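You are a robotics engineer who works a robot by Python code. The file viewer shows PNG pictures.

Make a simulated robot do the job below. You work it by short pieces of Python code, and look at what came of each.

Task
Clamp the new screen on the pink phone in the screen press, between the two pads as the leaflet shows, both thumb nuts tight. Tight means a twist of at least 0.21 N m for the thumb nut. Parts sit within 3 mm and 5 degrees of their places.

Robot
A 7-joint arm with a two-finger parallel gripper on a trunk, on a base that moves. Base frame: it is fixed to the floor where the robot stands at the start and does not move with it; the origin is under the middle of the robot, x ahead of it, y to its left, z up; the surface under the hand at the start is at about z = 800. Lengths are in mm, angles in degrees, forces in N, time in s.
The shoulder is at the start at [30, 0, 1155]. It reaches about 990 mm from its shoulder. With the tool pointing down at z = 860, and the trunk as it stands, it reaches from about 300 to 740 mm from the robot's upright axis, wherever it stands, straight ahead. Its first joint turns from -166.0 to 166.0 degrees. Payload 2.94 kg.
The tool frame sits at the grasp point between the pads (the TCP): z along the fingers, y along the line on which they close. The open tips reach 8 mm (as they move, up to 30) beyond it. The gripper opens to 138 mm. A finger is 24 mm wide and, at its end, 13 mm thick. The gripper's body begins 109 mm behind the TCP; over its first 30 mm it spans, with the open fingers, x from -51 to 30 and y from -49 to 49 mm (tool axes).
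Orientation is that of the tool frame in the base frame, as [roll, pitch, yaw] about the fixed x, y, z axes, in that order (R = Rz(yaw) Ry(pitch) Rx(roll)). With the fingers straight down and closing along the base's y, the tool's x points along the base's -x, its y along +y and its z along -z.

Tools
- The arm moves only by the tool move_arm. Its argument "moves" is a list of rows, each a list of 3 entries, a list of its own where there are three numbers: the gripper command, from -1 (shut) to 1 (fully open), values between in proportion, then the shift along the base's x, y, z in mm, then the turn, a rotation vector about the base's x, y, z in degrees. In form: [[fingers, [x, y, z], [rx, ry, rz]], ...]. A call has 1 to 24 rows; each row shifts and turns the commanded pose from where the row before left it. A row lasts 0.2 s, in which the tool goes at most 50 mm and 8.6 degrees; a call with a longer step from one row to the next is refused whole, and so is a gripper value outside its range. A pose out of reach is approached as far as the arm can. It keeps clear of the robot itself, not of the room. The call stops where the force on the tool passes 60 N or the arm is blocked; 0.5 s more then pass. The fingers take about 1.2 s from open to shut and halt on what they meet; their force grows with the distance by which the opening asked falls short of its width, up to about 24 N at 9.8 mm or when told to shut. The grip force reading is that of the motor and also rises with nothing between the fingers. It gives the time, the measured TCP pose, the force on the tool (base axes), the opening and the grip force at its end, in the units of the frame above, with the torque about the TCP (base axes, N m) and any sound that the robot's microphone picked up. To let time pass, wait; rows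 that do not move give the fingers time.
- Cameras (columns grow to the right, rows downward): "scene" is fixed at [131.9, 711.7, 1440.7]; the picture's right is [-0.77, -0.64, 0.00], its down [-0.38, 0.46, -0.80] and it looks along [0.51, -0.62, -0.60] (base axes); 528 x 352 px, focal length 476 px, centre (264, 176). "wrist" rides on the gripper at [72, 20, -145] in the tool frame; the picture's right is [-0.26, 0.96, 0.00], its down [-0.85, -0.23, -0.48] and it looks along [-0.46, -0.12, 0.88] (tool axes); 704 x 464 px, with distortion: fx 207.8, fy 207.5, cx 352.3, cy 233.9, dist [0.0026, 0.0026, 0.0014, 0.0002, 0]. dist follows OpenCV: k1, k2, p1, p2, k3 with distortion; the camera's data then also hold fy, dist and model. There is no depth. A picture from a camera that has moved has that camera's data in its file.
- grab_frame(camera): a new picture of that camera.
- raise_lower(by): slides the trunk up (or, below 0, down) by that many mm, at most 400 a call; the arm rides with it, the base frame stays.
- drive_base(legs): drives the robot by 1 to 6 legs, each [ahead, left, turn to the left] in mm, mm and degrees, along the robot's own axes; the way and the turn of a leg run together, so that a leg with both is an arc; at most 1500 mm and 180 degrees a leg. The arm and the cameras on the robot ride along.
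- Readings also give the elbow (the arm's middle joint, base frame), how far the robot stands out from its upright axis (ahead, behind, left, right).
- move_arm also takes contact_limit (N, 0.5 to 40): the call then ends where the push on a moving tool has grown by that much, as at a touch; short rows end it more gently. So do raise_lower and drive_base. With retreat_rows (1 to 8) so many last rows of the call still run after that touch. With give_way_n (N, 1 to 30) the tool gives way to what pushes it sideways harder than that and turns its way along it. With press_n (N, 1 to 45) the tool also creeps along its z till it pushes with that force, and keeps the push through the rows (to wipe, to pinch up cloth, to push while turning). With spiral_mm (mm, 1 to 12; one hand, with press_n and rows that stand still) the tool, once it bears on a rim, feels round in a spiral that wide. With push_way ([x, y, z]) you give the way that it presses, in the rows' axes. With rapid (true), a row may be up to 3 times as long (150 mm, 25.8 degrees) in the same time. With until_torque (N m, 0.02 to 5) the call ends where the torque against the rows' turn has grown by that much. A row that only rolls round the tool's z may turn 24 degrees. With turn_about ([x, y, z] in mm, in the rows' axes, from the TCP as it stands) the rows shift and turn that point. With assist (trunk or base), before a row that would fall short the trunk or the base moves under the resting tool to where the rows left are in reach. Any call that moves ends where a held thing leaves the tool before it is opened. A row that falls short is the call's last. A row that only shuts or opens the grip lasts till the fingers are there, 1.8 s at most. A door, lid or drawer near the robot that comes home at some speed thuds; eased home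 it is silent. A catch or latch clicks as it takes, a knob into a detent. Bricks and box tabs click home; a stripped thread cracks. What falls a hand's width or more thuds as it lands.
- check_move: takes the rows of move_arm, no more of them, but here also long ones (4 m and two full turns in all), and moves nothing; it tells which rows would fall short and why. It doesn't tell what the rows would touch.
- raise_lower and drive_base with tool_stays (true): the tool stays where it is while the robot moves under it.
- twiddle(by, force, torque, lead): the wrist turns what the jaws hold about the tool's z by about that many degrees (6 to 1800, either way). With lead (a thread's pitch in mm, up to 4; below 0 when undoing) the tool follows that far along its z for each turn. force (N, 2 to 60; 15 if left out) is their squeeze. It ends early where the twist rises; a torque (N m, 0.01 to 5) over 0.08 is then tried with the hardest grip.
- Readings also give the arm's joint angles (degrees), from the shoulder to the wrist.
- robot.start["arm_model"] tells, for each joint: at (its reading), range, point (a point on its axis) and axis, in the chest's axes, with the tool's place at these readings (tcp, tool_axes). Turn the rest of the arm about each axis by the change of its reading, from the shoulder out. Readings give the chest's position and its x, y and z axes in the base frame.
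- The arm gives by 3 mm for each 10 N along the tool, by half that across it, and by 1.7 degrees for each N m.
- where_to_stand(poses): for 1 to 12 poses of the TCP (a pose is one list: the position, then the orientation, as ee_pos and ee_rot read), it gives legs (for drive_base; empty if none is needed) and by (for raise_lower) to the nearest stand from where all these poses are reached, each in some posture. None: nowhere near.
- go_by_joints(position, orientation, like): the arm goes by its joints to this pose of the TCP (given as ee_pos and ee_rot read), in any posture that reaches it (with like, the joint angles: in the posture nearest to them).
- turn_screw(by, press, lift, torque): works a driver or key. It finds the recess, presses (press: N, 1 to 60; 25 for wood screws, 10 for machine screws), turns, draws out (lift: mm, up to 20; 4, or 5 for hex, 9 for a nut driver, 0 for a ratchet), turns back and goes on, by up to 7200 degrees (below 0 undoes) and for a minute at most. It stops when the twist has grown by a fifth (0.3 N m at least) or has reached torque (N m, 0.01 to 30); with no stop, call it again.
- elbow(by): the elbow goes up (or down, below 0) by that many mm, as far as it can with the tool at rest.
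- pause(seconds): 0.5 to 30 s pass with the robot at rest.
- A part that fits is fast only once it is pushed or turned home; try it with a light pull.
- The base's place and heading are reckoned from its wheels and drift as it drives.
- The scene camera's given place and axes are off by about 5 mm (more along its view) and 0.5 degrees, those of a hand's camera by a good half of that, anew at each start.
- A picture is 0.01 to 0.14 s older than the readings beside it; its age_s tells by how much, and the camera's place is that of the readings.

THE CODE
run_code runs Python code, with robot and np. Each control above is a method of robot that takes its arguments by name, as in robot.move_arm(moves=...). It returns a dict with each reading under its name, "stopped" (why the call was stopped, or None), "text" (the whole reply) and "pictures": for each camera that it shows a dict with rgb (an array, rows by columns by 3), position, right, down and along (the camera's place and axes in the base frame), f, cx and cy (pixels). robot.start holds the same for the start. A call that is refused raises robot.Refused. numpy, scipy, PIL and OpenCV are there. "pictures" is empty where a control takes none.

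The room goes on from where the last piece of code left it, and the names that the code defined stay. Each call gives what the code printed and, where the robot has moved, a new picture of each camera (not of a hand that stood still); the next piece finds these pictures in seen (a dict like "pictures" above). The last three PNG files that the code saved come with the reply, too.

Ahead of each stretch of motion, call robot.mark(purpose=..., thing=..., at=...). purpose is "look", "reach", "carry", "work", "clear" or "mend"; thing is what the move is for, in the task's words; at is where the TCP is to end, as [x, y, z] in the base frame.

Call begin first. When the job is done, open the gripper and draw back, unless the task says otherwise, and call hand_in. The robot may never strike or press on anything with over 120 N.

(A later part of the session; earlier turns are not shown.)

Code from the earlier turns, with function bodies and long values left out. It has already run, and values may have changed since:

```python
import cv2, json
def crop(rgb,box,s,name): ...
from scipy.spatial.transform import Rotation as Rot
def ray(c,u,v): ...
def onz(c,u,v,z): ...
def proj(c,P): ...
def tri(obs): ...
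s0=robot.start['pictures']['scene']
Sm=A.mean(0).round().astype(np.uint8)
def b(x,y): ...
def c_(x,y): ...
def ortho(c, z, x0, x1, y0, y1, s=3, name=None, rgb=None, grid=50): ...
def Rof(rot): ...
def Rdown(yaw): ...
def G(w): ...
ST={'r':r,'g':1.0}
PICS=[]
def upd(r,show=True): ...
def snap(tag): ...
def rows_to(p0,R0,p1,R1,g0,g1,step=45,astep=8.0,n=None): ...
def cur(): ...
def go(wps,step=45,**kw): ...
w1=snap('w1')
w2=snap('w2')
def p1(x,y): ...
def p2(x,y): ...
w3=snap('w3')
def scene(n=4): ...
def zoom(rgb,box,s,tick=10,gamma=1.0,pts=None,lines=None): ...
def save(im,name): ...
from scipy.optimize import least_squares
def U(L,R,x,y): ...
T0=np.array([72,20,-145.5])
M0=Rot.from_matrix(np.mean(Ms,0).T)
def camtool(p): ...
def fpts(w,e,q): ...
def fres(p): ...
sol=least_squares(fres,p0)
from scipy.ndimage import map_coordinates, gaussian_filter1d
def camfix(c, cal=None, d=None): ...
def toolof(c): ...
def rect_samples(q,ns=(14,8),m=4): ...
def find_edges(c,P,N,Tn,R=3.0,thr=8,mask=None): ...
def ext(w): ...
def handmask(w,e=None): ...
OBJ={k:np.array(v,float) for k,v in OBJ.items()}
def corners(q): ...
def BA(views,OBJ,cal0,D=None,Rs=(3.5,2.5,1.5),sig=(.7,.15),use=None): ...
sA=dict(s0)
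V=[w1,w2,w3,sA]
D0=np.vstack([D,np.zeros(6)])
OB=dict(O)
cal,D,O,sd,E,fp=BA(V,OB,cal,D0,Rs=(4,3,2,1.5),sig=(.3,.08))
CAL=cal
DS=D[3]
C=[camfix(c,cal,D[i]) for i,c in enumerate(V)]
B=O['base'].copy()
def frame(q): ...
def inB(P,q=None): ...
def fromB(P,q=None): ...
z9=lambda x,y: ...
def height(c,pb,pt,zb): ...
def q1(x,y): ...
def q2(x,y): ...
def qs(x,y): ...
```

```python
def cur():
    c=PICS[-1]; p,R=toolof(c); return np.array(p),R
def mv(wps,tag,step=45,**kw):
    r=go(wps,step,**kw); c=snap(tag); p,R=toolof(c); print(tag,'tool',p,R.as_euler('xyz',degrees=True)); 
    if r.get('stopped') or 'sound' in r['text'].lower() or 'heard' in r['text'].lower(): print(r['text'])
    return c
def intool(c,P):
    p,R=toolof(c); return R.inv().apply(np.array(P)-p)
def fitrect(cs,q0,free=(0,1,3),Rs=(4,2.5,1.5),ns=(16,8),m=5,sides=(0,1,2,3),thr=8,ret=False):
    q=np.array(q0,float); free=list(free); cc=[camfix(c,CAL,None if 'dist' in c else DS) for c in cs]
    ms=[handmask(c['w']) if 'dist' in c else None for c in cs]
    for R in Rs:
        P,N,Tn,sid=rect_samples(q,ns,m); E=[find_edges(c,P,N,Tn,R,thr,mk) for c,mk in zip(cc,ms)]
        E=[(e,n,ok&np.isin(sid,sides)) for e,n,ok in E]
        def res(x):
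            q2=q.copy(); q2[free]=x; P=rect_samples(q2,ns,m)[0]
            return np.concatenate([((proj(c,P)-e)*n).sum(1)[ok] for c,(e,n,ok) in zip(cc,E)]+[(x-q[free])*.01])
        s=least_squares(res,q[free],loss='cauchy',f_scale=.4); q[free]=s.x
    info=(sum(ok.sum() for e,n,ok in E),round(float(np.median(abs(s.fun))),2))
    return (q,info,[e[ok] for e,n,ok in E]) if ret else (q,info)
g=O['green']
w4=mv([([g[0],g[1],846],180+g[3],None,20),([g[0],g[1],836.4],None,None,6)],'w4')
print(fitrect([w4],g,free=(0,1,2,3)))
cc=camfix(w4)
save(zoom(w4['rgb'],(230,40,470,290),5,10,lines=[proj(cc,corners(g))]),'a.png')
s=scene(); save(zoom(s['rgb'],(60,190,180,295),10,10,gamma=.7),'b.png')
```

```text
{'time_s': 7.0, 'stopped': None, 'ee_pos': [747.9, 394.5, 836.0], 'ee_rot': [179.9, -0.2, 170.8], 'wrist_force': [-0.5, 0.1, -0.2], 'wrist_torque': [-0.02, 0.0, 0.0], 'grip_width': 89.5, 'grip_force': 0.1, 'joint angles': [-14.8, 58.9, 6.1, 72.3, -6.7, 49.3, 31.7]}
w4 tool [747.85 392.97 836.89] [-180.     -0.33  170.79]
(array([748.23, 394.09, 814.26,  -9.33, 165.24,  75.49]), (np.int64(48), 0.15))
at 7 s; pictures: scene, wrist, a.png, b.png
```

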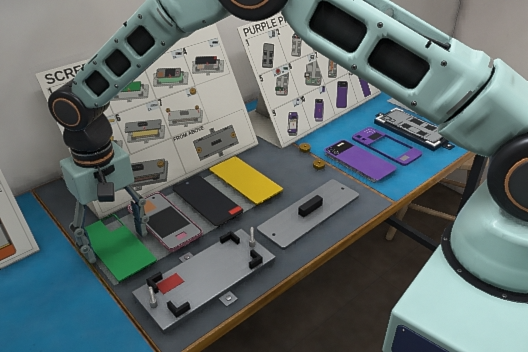

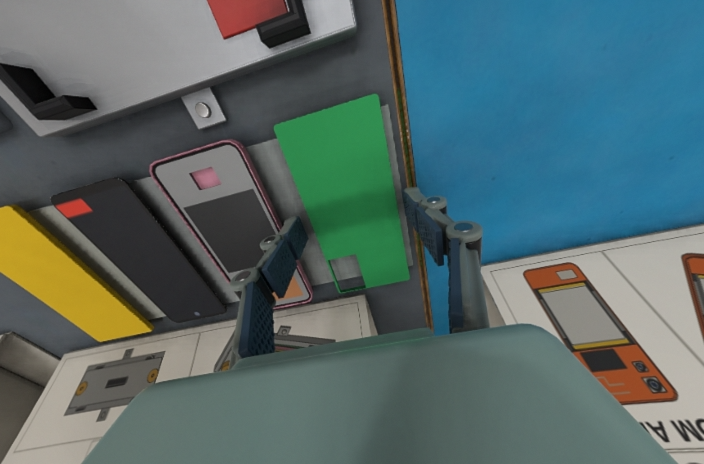

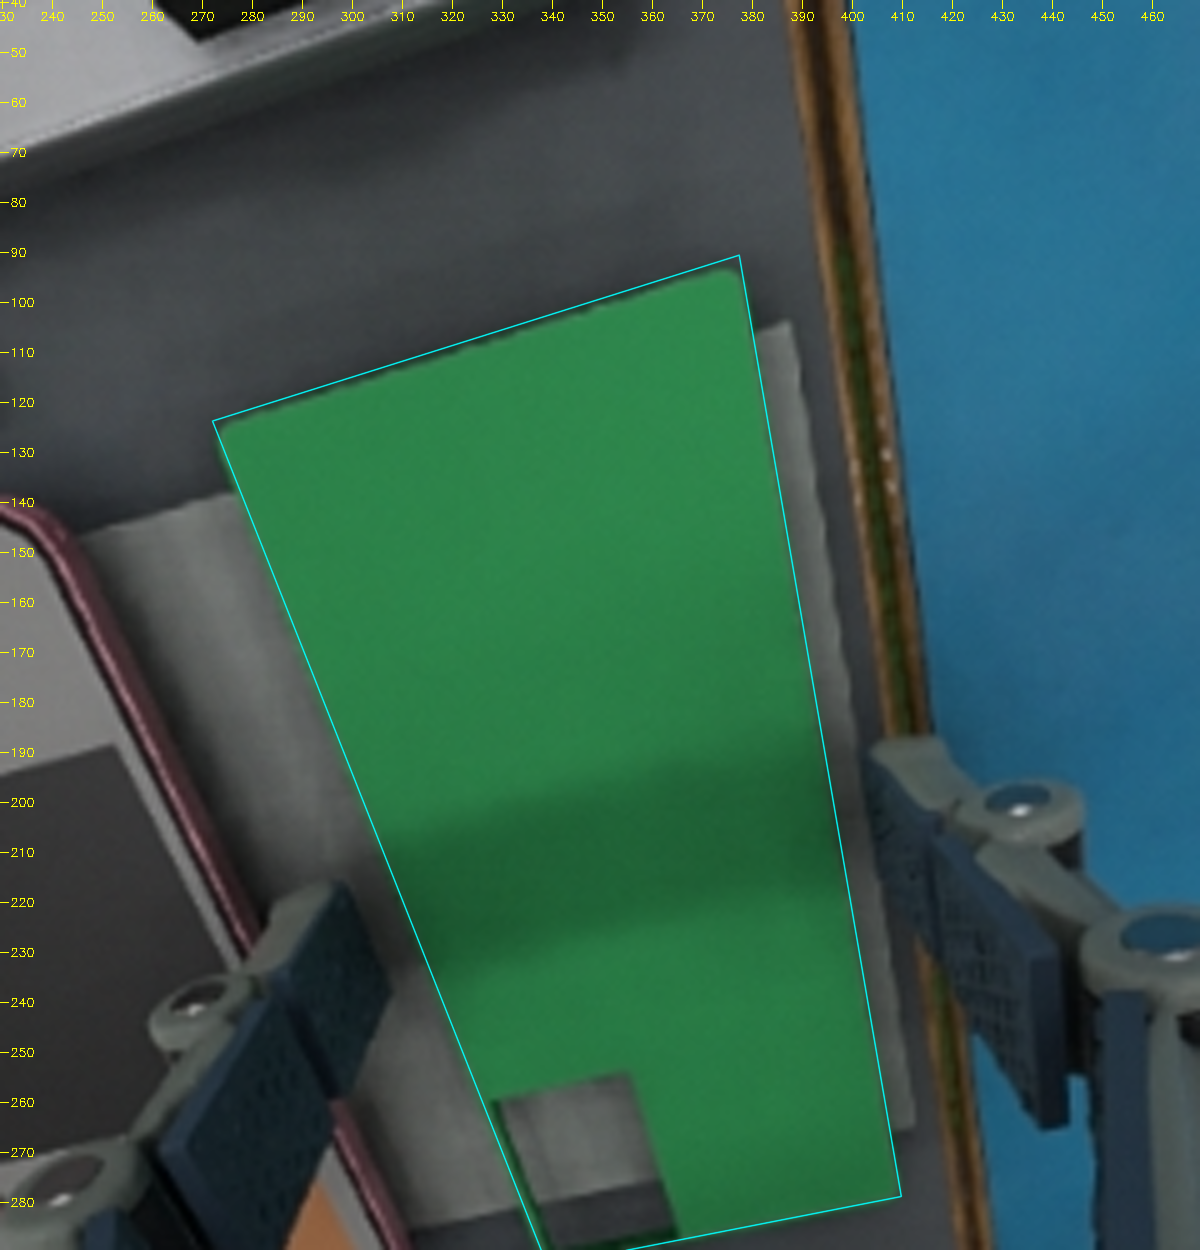

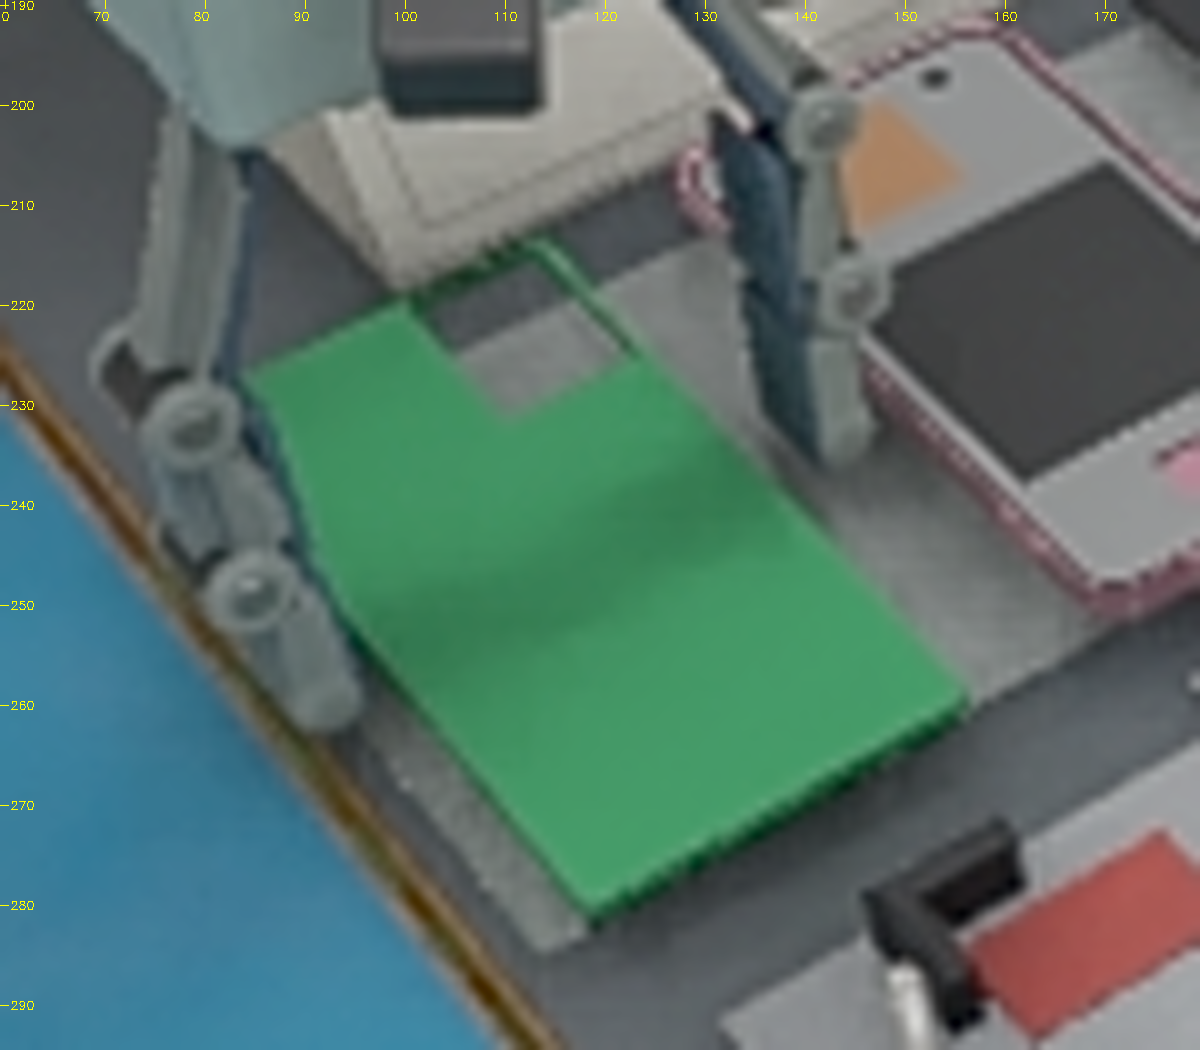

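```python
p,R=cur()
r=robot.move_arm(moves=[[G(84),[0.2,1.1,-1.2],[0,0,0]],[G(68),[0,0,0],[0,0,0]],[G(68),[0,0,0],[0,0,0]]]); ST['g']=G(68); upd(r)
w5=snap('w5'); print(toolof(w5)[0],toolof(w5)[1].as_euler('xyz',degrees=True))
q,info=fitrect([w5],O['green'],free=(0,1,2,3)); print(q,info,intool(w5,q[:3]))
save(zoom(w5['rgb'],(260,160,470,290),7,10,gamma=.7),'a.png')
```

```text
{'time_s': 8.3, 'stopped': None, 'ee_pos': [746.9, 395.3, 835.7], 'ee_rot': [-180.0, -0.1, 170.8], 'wrist_force': [0.0, 0.9, 0.5], 'wrist_torque': [0.02, -0.01, -0.02], 'grip_width': 75.9, 'grip_force': 14.3, 'joint angles': [-15.0, 59.0, 6.0, 72.2, -6.7, 49.2, 31.9]}
[747.35 395.13 835.01] [179.95  -0.14 170.79]
[747.65 394.97 813.55  -9.28 165.24  75.49] (np.int64(41), 0.13) [-0.37 -0.13 21.46]
at 8 s; pictures: scene, wrist, a.png
```

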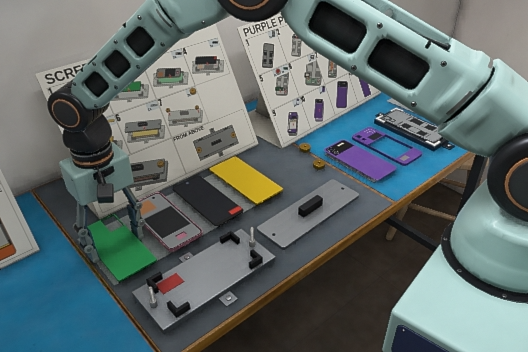

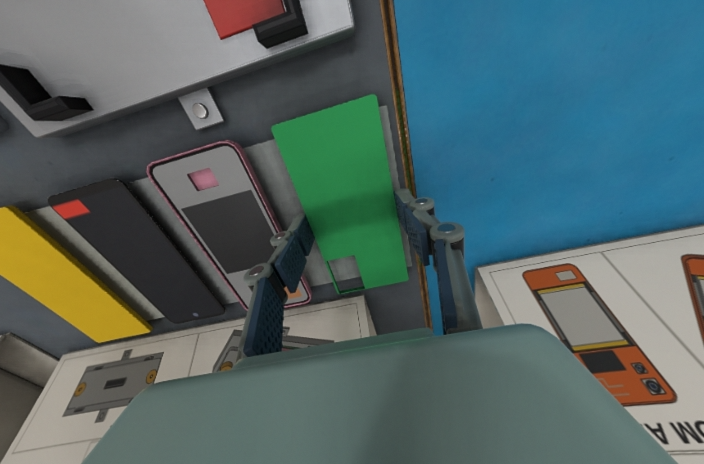

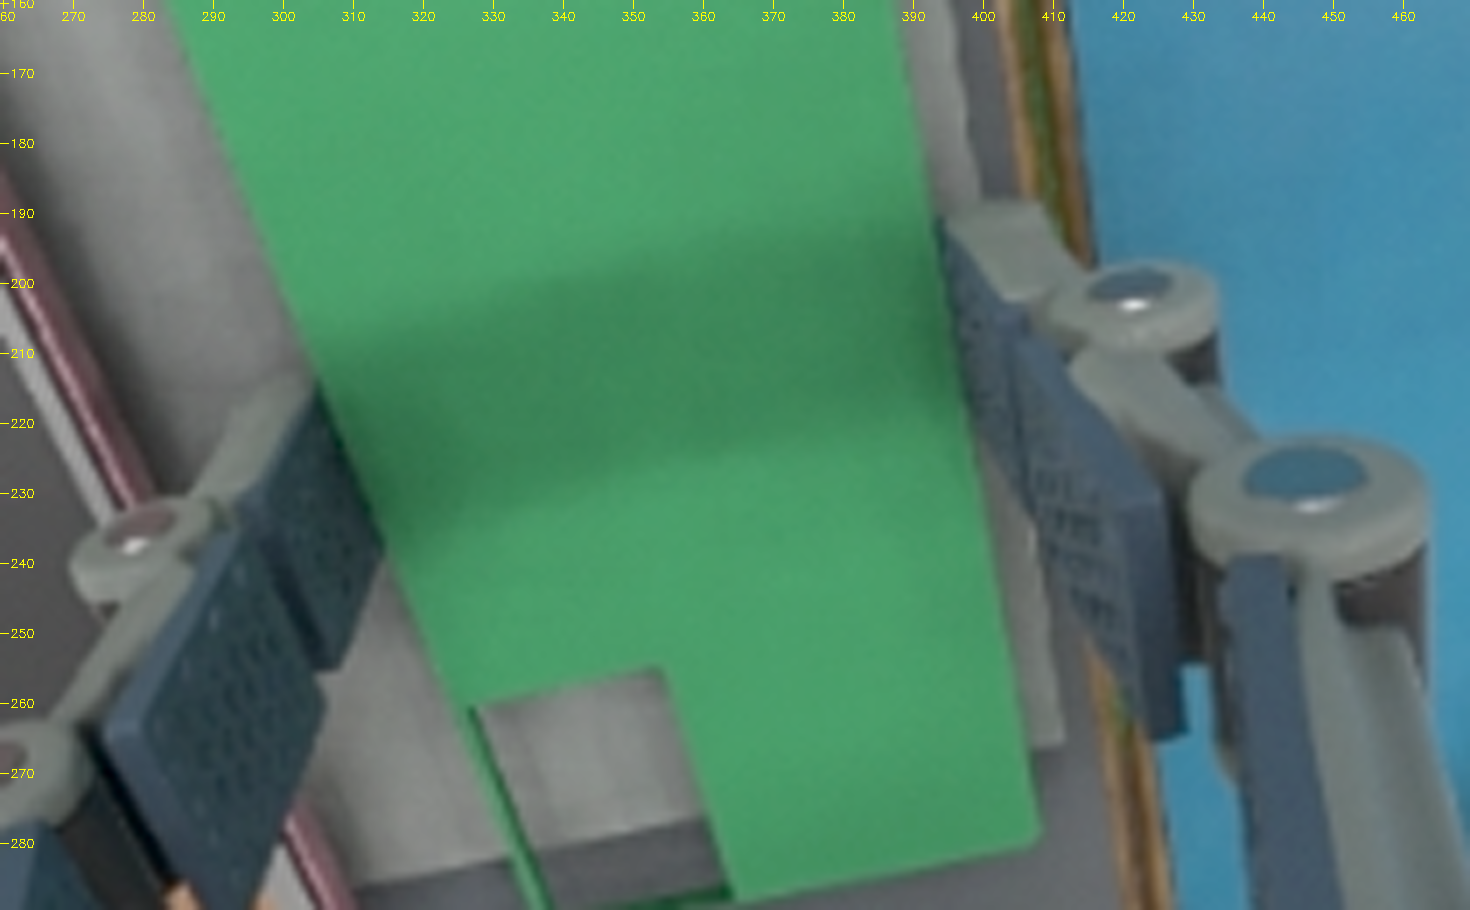

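```python
def arc(p1,R1,ztop,g1=None,lift=(8,18),drop=(14,7),nmin=5,gdelay=0):
    """rows: lift, a turning sweep at about ztop, and a descent to p1"""
    p0,R0=cur(); g0=ST['g']; g1=g0 if g1 is None else g1
    R1=R1 if isinstance(R1,Rot) else Rdown(R1); p1=np.array(p1,float)
    rv=(R1*R0.inv()).as_rotvec(degrees=True); rows=[]
    for h in lift: rows.append([g0,[0,0,float(h)],[0,0,0]])
    a=p0+[0,0,sum(lift)]; b=p1+[0,0,sum(drop)]
    n=max(nmin,int(np.ceil(np.linalg.norm(rv)/8.4)),int(np.ceil(np.linalg.norm((b-a)[:2])/32)))
    while True:
        t=np.linspace(0,1,n+1); s=t*t*(3-2*t)*.7+t*.3
        P=a+(b-a)*s[:,None]
        up=np.clip(t/.3,0,1); dn=np.clip((1-t)/.3,0,1)
        P[:,2]=np.where(t<.5,a[2]+(ztop-a[2])*np.sin(up*np.pi/2),b[2]+(ztop-b[2])*np.sin(dn*np.pi/2))
        if np.linalg.norm(np.diff(P,axis=0),axis=1).max()<49: break
        n+=1
    for i in range(n): rows.append([float(g0+(g1-g0)*min(1,(i+1)/max(1,n-2))),(P[i+1]-P[i]).tolist(),(rv/n).tolist()])
    for h in drop: rows.append([g1,[0,0,-float(h)],[0,0,0]])
    return rows,g1
def run(rows,g1,tag,**kw):
    r=upd(robot.move_arm(moves=rows,**kw)); ST['g']=g1
    c=snap(tag); p,R=toolof(c); print(tag,'tool',p,R.as_euler('xyz',degrees=True))
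    if r.get('stopped') or 'sound' in r['text'].lower() or 'heard' in r['text'].lower(): print(r['text'])
    return c
YB=B[3]+180-360
robot.mark(purpose="carry",thing="green pad",at=[569,338,839])
rows,g1=arc([B[0],B[1],858],YB,895)
print(len(rows)); print(robot.check_move(moves=rows)['text'])
w6=run(rows,g1,'w6')
save(zoom(w6['rgb'],(200,20,500,330),4,20),'a.png')
```

```text
15
every row is in reach
{'time_s': 11.6, 'stopped': None, 'ee_pos': [570.3, 339.5, 858.5], 'ee_rot': [179.7, 0.1, -99.6], 'wrist_force': [-0.5, 0.3, -0.4], 'wrist_torque': [0.0, -0.03, 0.02], 'grip_width': 75.9, 'grip_force': 14.1, 'joint angles': [2.4, 38.5, 25.3, 117.6, -31.0, 30.6, -34.9]}
w6 tool [569.77 337.31 859.68] [179.74   0.05 -99.57]
at 12 s; pictures: scene, wrist, a.png
```

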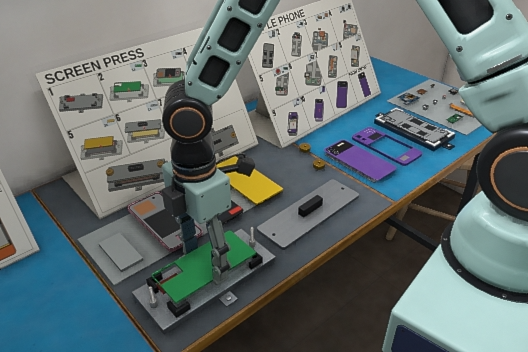

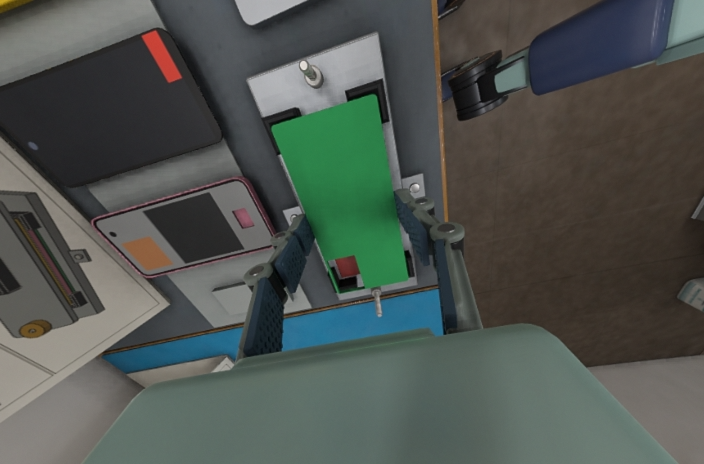

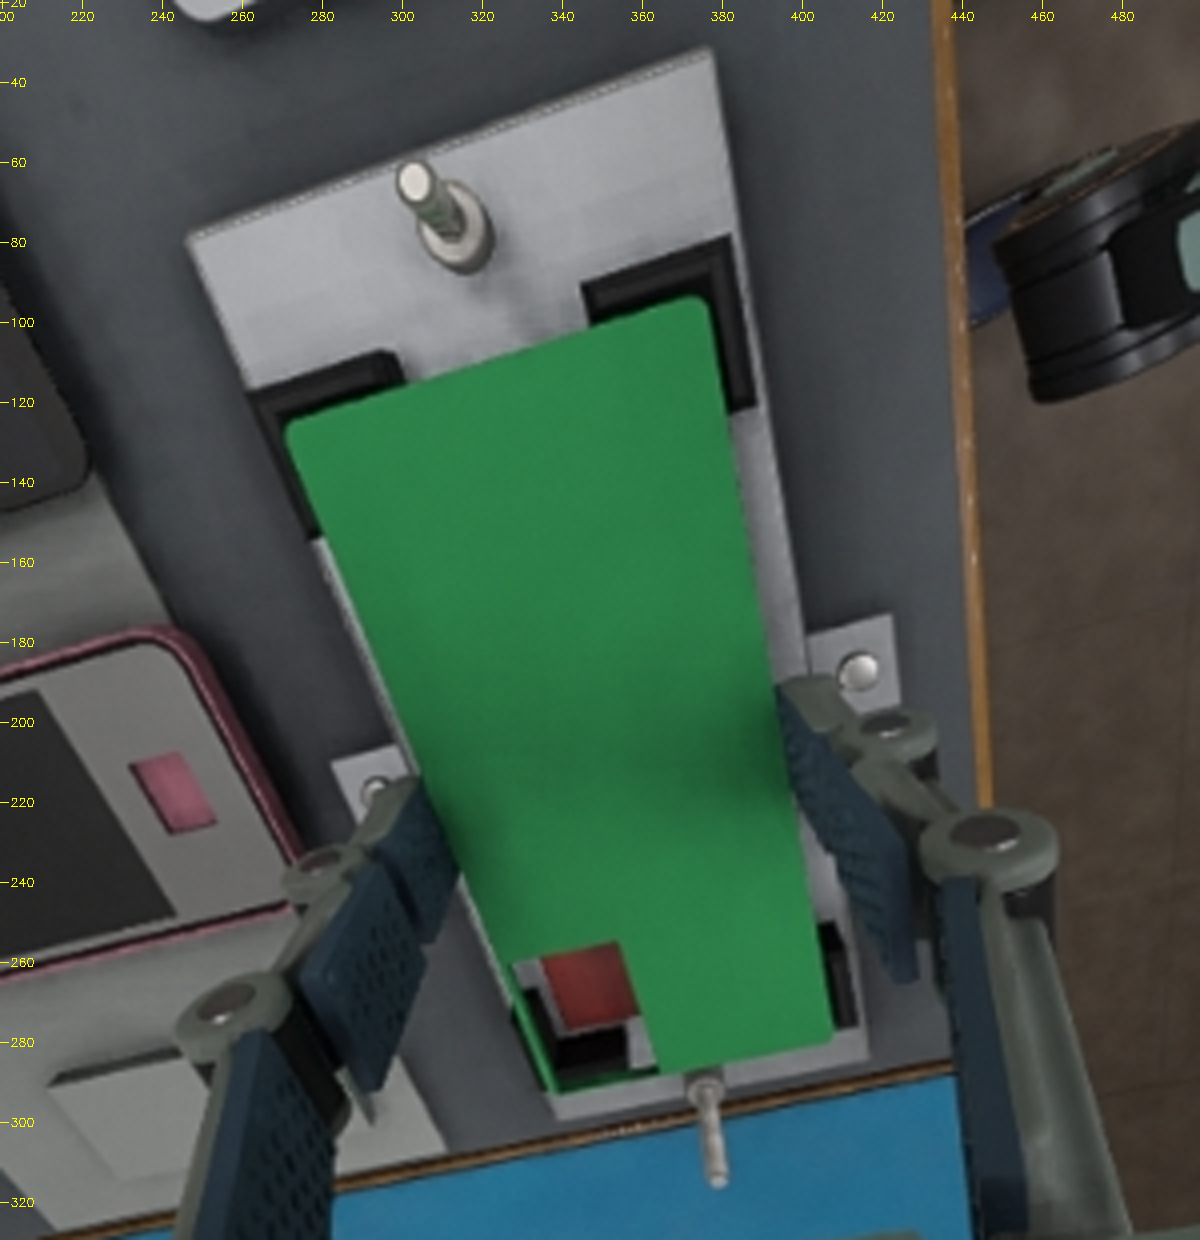

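```python
def circ(c,r,n=24): 
    a=np.linspace(0,2*np.pi,n+1); return np.array(c)+np.c_[r*np.cos(a),r*np.sin(a),0*a]
def press_lines(q=None,du=-0.5):
    L=[]
    for i in (1,-1):
        for j in (1,-1):
            L.append(fromB(np.array([[i*90.2,j*45,13],[i*64,j*45,13],[i*64,j*38.7,13],[i*83.9,j*38.7,13],[i*83.9,j*18.8,13],[i*90.2,j*18.8,13],[i*90.2,j*45,13]])+[du,0,0],q))
        L.append(fromB(circ([i*104+du,0,44.5],2.5),q)); L.append(fromB(circ([i*104+du,0,12],6),q))
    L.append(corners(B if q is None else q)); return L
def held(c0,q0,c1):
    p0,R0=toolof(c0); p1,R1=toolof(c1); q=q0.copy(); q[:3]=p1+R1.apply(R0.inv().apply(q0[:3]-p0))
    q[3]=q0[3]+(R1*R0.inv()).as_rotvec(degrees=True)[2]; return q
qg=held(w5,q,w6); print('predicted',qg)
qg2,info=fitrect([w6],qg,free=(0,1,2,3),Rs=(2.5,1.5)); print('pad',qg2,info,intool(w6,qg2[:3]))
V=[w1,w2,w3,w4,sA]
Bq,info,ee=fitrect([w6],B,free=(0,1,2,3),Rs=(3,2,1.5),ns=(40,16),ret=True); print('base',Bq,info)
cc=camfix(w6)
save(zoom(w6['rgb'],(235,20,405,170),9,10,gamma=.6,pts=ee[0],lines=[proj(cc,l) for l in press_lines(Bq)]+[proj(cc,corners(qg2))]),'a.png')
save(zoom(w6['rgb'],(310,230,430,325),12,10,gamma=.6,pts=ee[0],lines=[proj(cc,l) for l in press_lines(Bq)]+[proj(cc,corners(qg2))]),'b.png')
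print(inB(qg2[:3],Bq))
```

```text
predicted [569.87 337.7  838.22  80.35 165.24  75.49]
pad [569.67 337.67 838.21  80.32 165.24  75.49] (np.int64(41), 0.11) [-0.32  0.06 21.46]
base [569.2  337.39 812.53  80.7  234.28  98.29] (np.int64(81), 0.14)
[ 0.35 -0.42 25.68]
at 12 s; pictures: a.png, b.png
```

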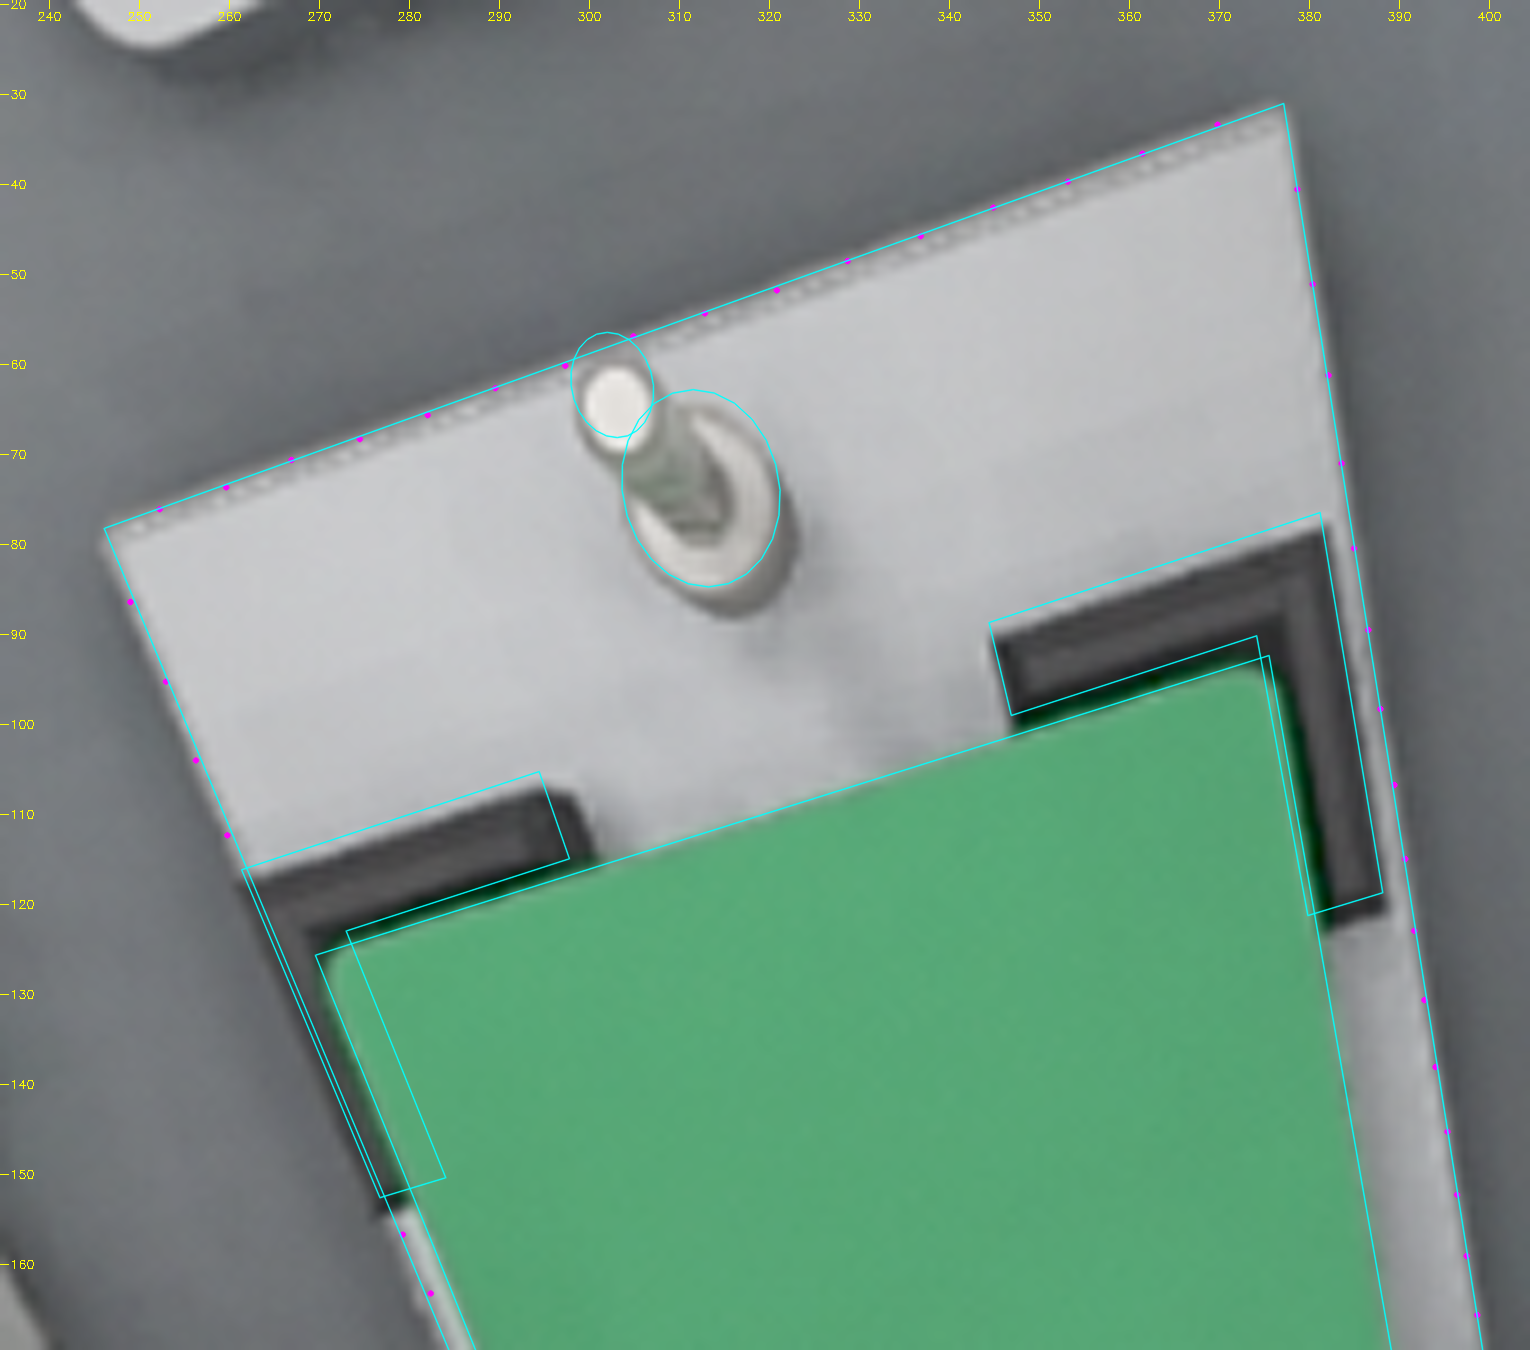

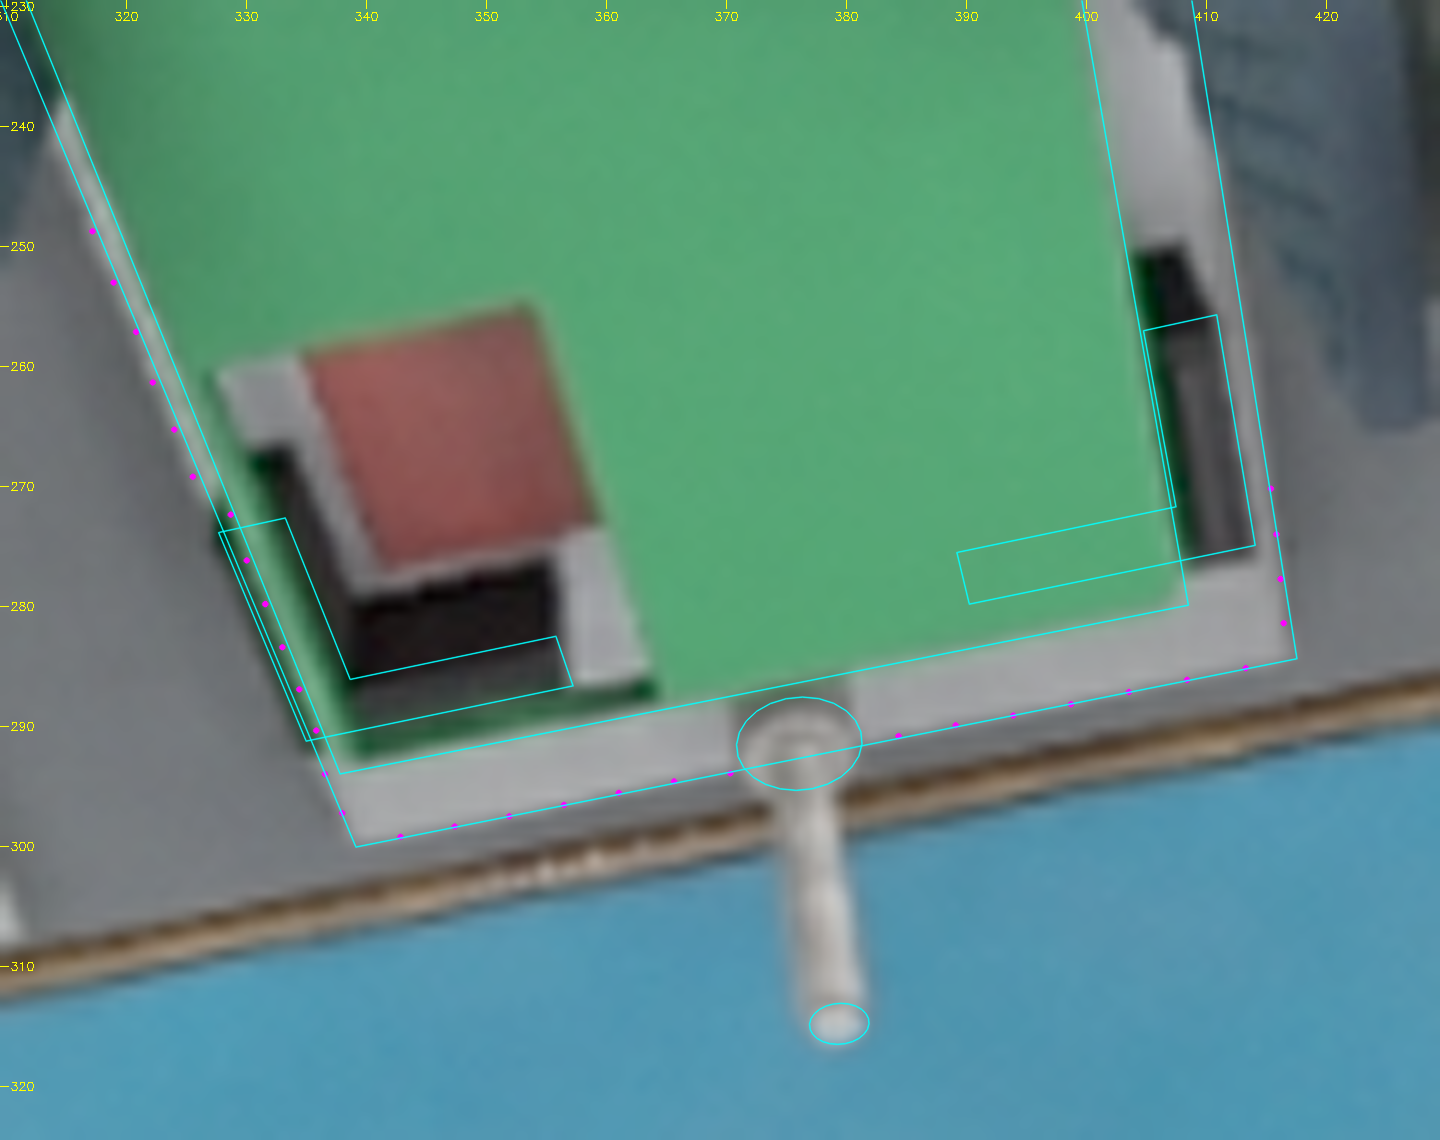

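```python
def aim(c,qpart,qtarget,z):
    """tool pose that brings the held part (seen in c) onto qtarget's x, y, yaw; level tool"""
    p,R=toolof(c); t=R.inv().apply(qpart[:3]-p)
    yaw=R.as_euler('xyz',degrees=True)[2]+((qtarget[3]-qpart[3]+90)%180-90)
    R1=Rdown(yaw); p1=np.array([qtarget[0],qtarget[1],0.])-R1.apply(t); p1[2]=z
    return p1,R1
p1_,R1=aim(w6,qg2,Bq,855); print(p1_)
p2_=p1_.copy(); p2_[2]=838.3
w7=mv([(p1_,R1,None,5),(p2_,R1,None,4)],'w7',contact_limit=4)
qg3,info=fitrect([w7],held(w6,qg2,w7),free=(0,1,2,3),Rs=(2.5,1.5)); print('pad',qg3,info,intool(w7,qg3[:3]))
Bq,info=fitrect([w7],B,free=(0,1,2,3),Rs=(3,2,1.5),ns=(40,16)); print('base',Bq,info,inB(qg3[:3],Bq))
save(zoom(w7['rgb'],(200,20,500,330),4,20),'a.png')
```

```text
[569.21 337.07 855.  ]
{'time_s': 13.5, 'stopped': "stopped in row 6: the force on the tool changed by as much as was asked; the commanded pose now lies on the row's line, as far along as the tool got", 'ee_pos': [568.8, 337.9, 841.5], 'ee_rot': [179.9, 0.1, -99.2], 'wrist_force': [1.0, 0.3, 0.5], 'wrist_torque': [-0.02, -0.06, 0.01], 'grip_width': 75.9, 'grip_force': 14.5, 'joint angles': [0.9, 40.5, 23.4, 117.6, -32.7, 28.3, -33.8]}
w7 tool [568.89 336.15 842.32] [179.82   0.15 -99.14]
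time_s: 13.5
ee_pos: [568.8, 337.9, 841.5]
ee_rot: [179.9, 0.1, -99.2]
wrist_force: [1.0, 0.3, 0.5]
wrist_torque: [-0.02, -0.06, 0.01]
grip_width: 75.9
grip_force: 14.5
joint angles: [0.9, 40.5, 23.4, 117.6, -32.7, 28.3, -33.8]
elbow: [426.1, 211.3, 1406.7]
joints allow a turn about the tool's z of: [290.0, -170.0]
trunk travel left (down, up): [-375.0, 79.0]
robot x, y, heading: [136.7, 197.4, 0.3]
stands out: [492.0, 283.0, 283.0, 283.0]
chest position: [138.8, 197.6, 1154.5]
chest axes: [[1.0, 0.0042, 0.0], [-0.0042, 1.0, 0.0], [0.0, 0.0, 1.0]]
stopped in row 6: the force on the tool changed by as much as was asked; the commanded pose now lies on the row's line, as far along as the tool got
pad [568.91 336.54 821.23  80.7  165.24  75.49] (np.int64(41), 0.14) [-0.34 -0.02 21.09]
base [568.88 336.59 812.75  80.67 234.28  98.29] (np.int64(76), 0.16) [-0.04 -0.03  8.48]
at 13 s; pictures: scene, wrist, a.png
```

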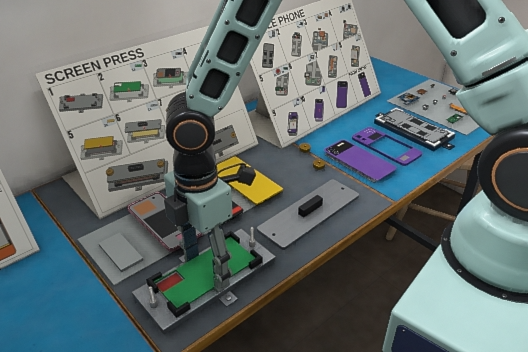

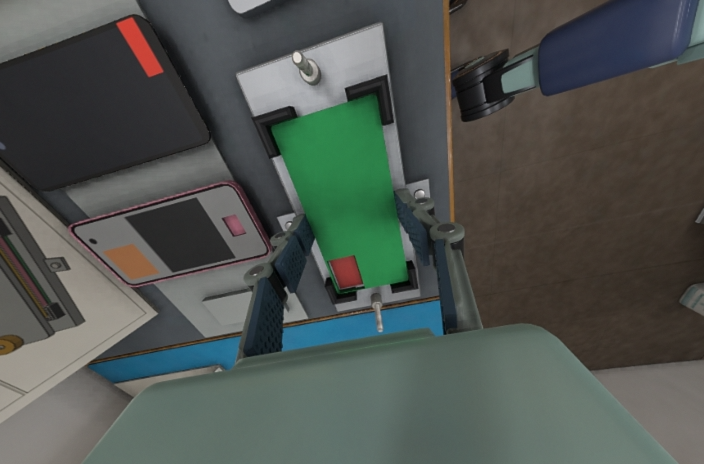

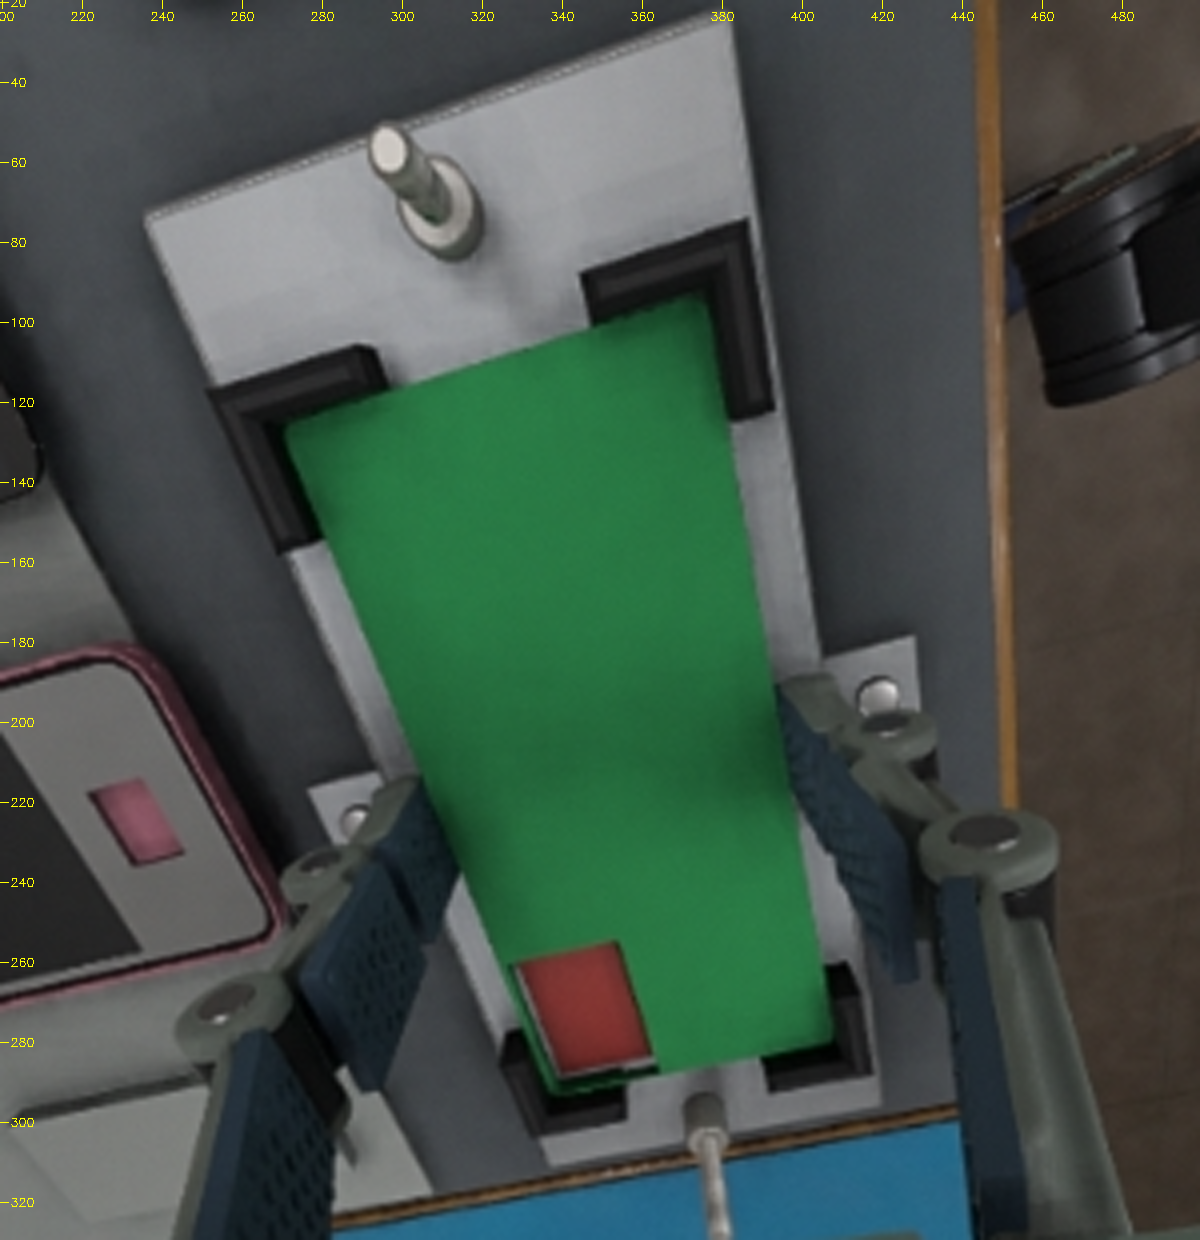

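```python
s7=scene(6); cs=camfix(s7,CAL,DS); p,R=toolof(w7)
def tipbox(p,R,w,e):
    return [p+R.apply(np.array([[12,sg*w/2,e],[12,sg*(w/2+13),e],[-12,sg*(w/2+13),e],[-12,sg*w/2,e],[12,sg*w/2,e]])) for sg in (1,-1)]
a=zoom(s7['rgb'],(175,235,245,300),11,10,gamma=.6)
b_=zoom(s7['rgb'],(175,235,245,300),11,10,gamma=.6,lines=[proj(cs,l) for l in tipbox(p,R,75.9,27)]+[proj(cs,corners(B))])
save(np.hstack([a,b_]),'a.png')
cc=camfix(w7)
save(np.hstack([zoom(w7['rgb'],(275,195,335,260),12,10,gamma=.6,lines=[proj(cc,l) for l in tipbox(p,R,75.9,27)]),zoom(w7['rgb'],(380,170,440,235),12,10,gamma=.6,lines=[proj(cc,l) for l in tipbox(p,R,75.9,27)])]),'b.png')
```

```text
at 13 s; pictures: a.png, b.png
```

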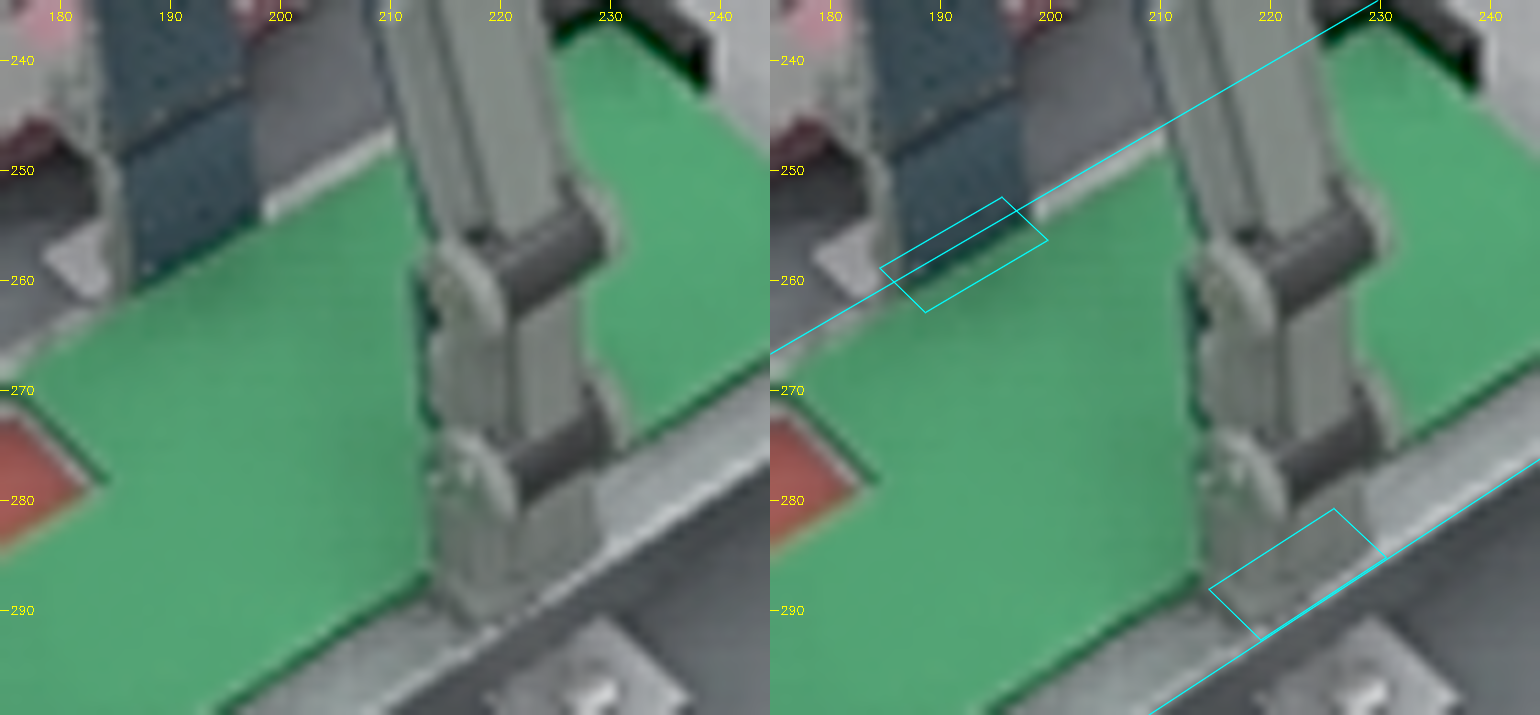

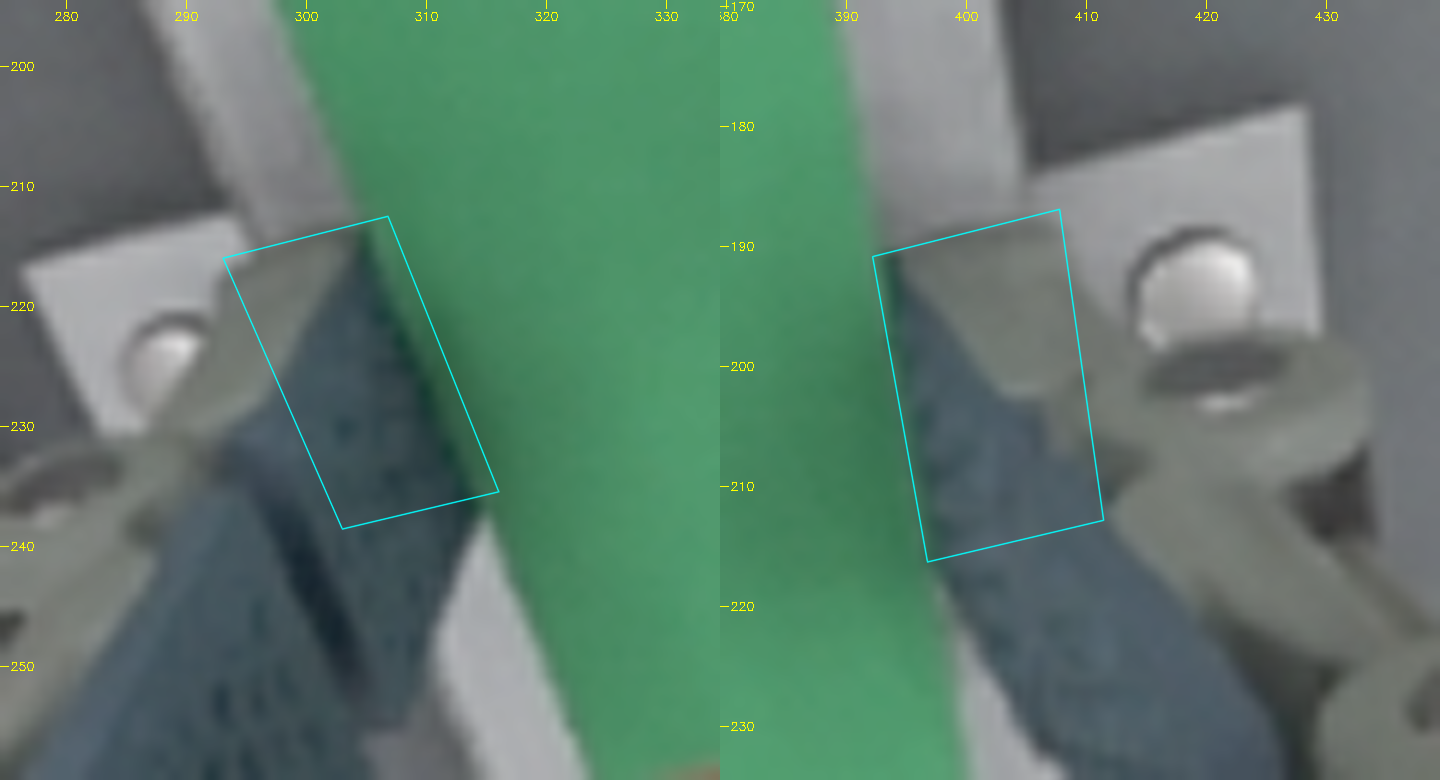

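```python
w8=run([[ST['g'],[0,0,-1],[0,0,0]]]*3,ST['g'],'w8',contact_limit=6)
qg3,info=fitrect([w8],held(w6,qg2,w8),free=(0,1,2,3),Rs=(2.5,1.5)); print('pad',qg3,info,intool(w8,qg3[:3]))
Bq,info=fitrect([w8],B,free=(0,1,2,3),Rs=(3,2,1.5),ns=(40,16)); print('base',Bq,info,inB(qg3[:3],Bq))
```

```text
{'time_s': 14.8, 'stopped': "stopped in row 3: the force on the tool changed by as much as was asked; the commanded pose now lies on the row's line, as far along as the tool got", 'ee_pos': [568.5, 337.6, 841.5], 'ee_rot': [179.9, 0.1, -99.2], 'wrist_force': [-0.2, -0.6, 0.2], 'wrist_torque': [0.0, -0.04, 0.02], 'grip_width': 75.9, 'grip_force': 14.4, 'joint angles': [0.9, 40.5, 23.4, 117.6, -32.7, 28.3, -33.8]}
w8 tool [568.6 335.9 842.3] [179.81   0.13 -99.18]
time_s: 14.8
ee_pos: [568.5, 337.6, 841.5]
ee_rot: [179.9, 0.1, -99.2]
wrist_force: [-0.2, -0.6, 0.2]
wrist_torque: [0.0, -0.04, 0.02]
grip_width: 75.9
grip_force: 14.4
joint angles: [0.9, 40.5, 23.4, 117.6, -32.7, 28.3, -33.8]
elbow: [426.1, 211.3, 1406.7]
joints allow a turn about the tool's z of: [290.0, -170.0]
trunk travel left (down, up): [-375.0, 79.0]
robot x, y, heading: [136.7, 197.4, 0.3]
stands out: [492.0, 283.0, 283.0, 283.0]
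chest position: [138.8, 197.6, 1154.5]
chest axes: [[1.0, 0.0042, 0.0], [-0.0042, 1.0, 0.0], [0.0, 0.0, 1.0]]
stopped in row 3: the force on the tool changed by as much as was asked; the commanded pose now lies on the row's line, as far along as the tool got
pad [568.64 336.35 821.16  80.64 165.24  75.49] (np.int64(41), 0.16) [-0.41 -0.04 21.14]
base [568.98 336.61 812.66  80.65 234.28  98.29] (np.int64(76), 0.18) [-0.31  0.3   8.5 ]
at 15 s; pictures: scene, wrist
```

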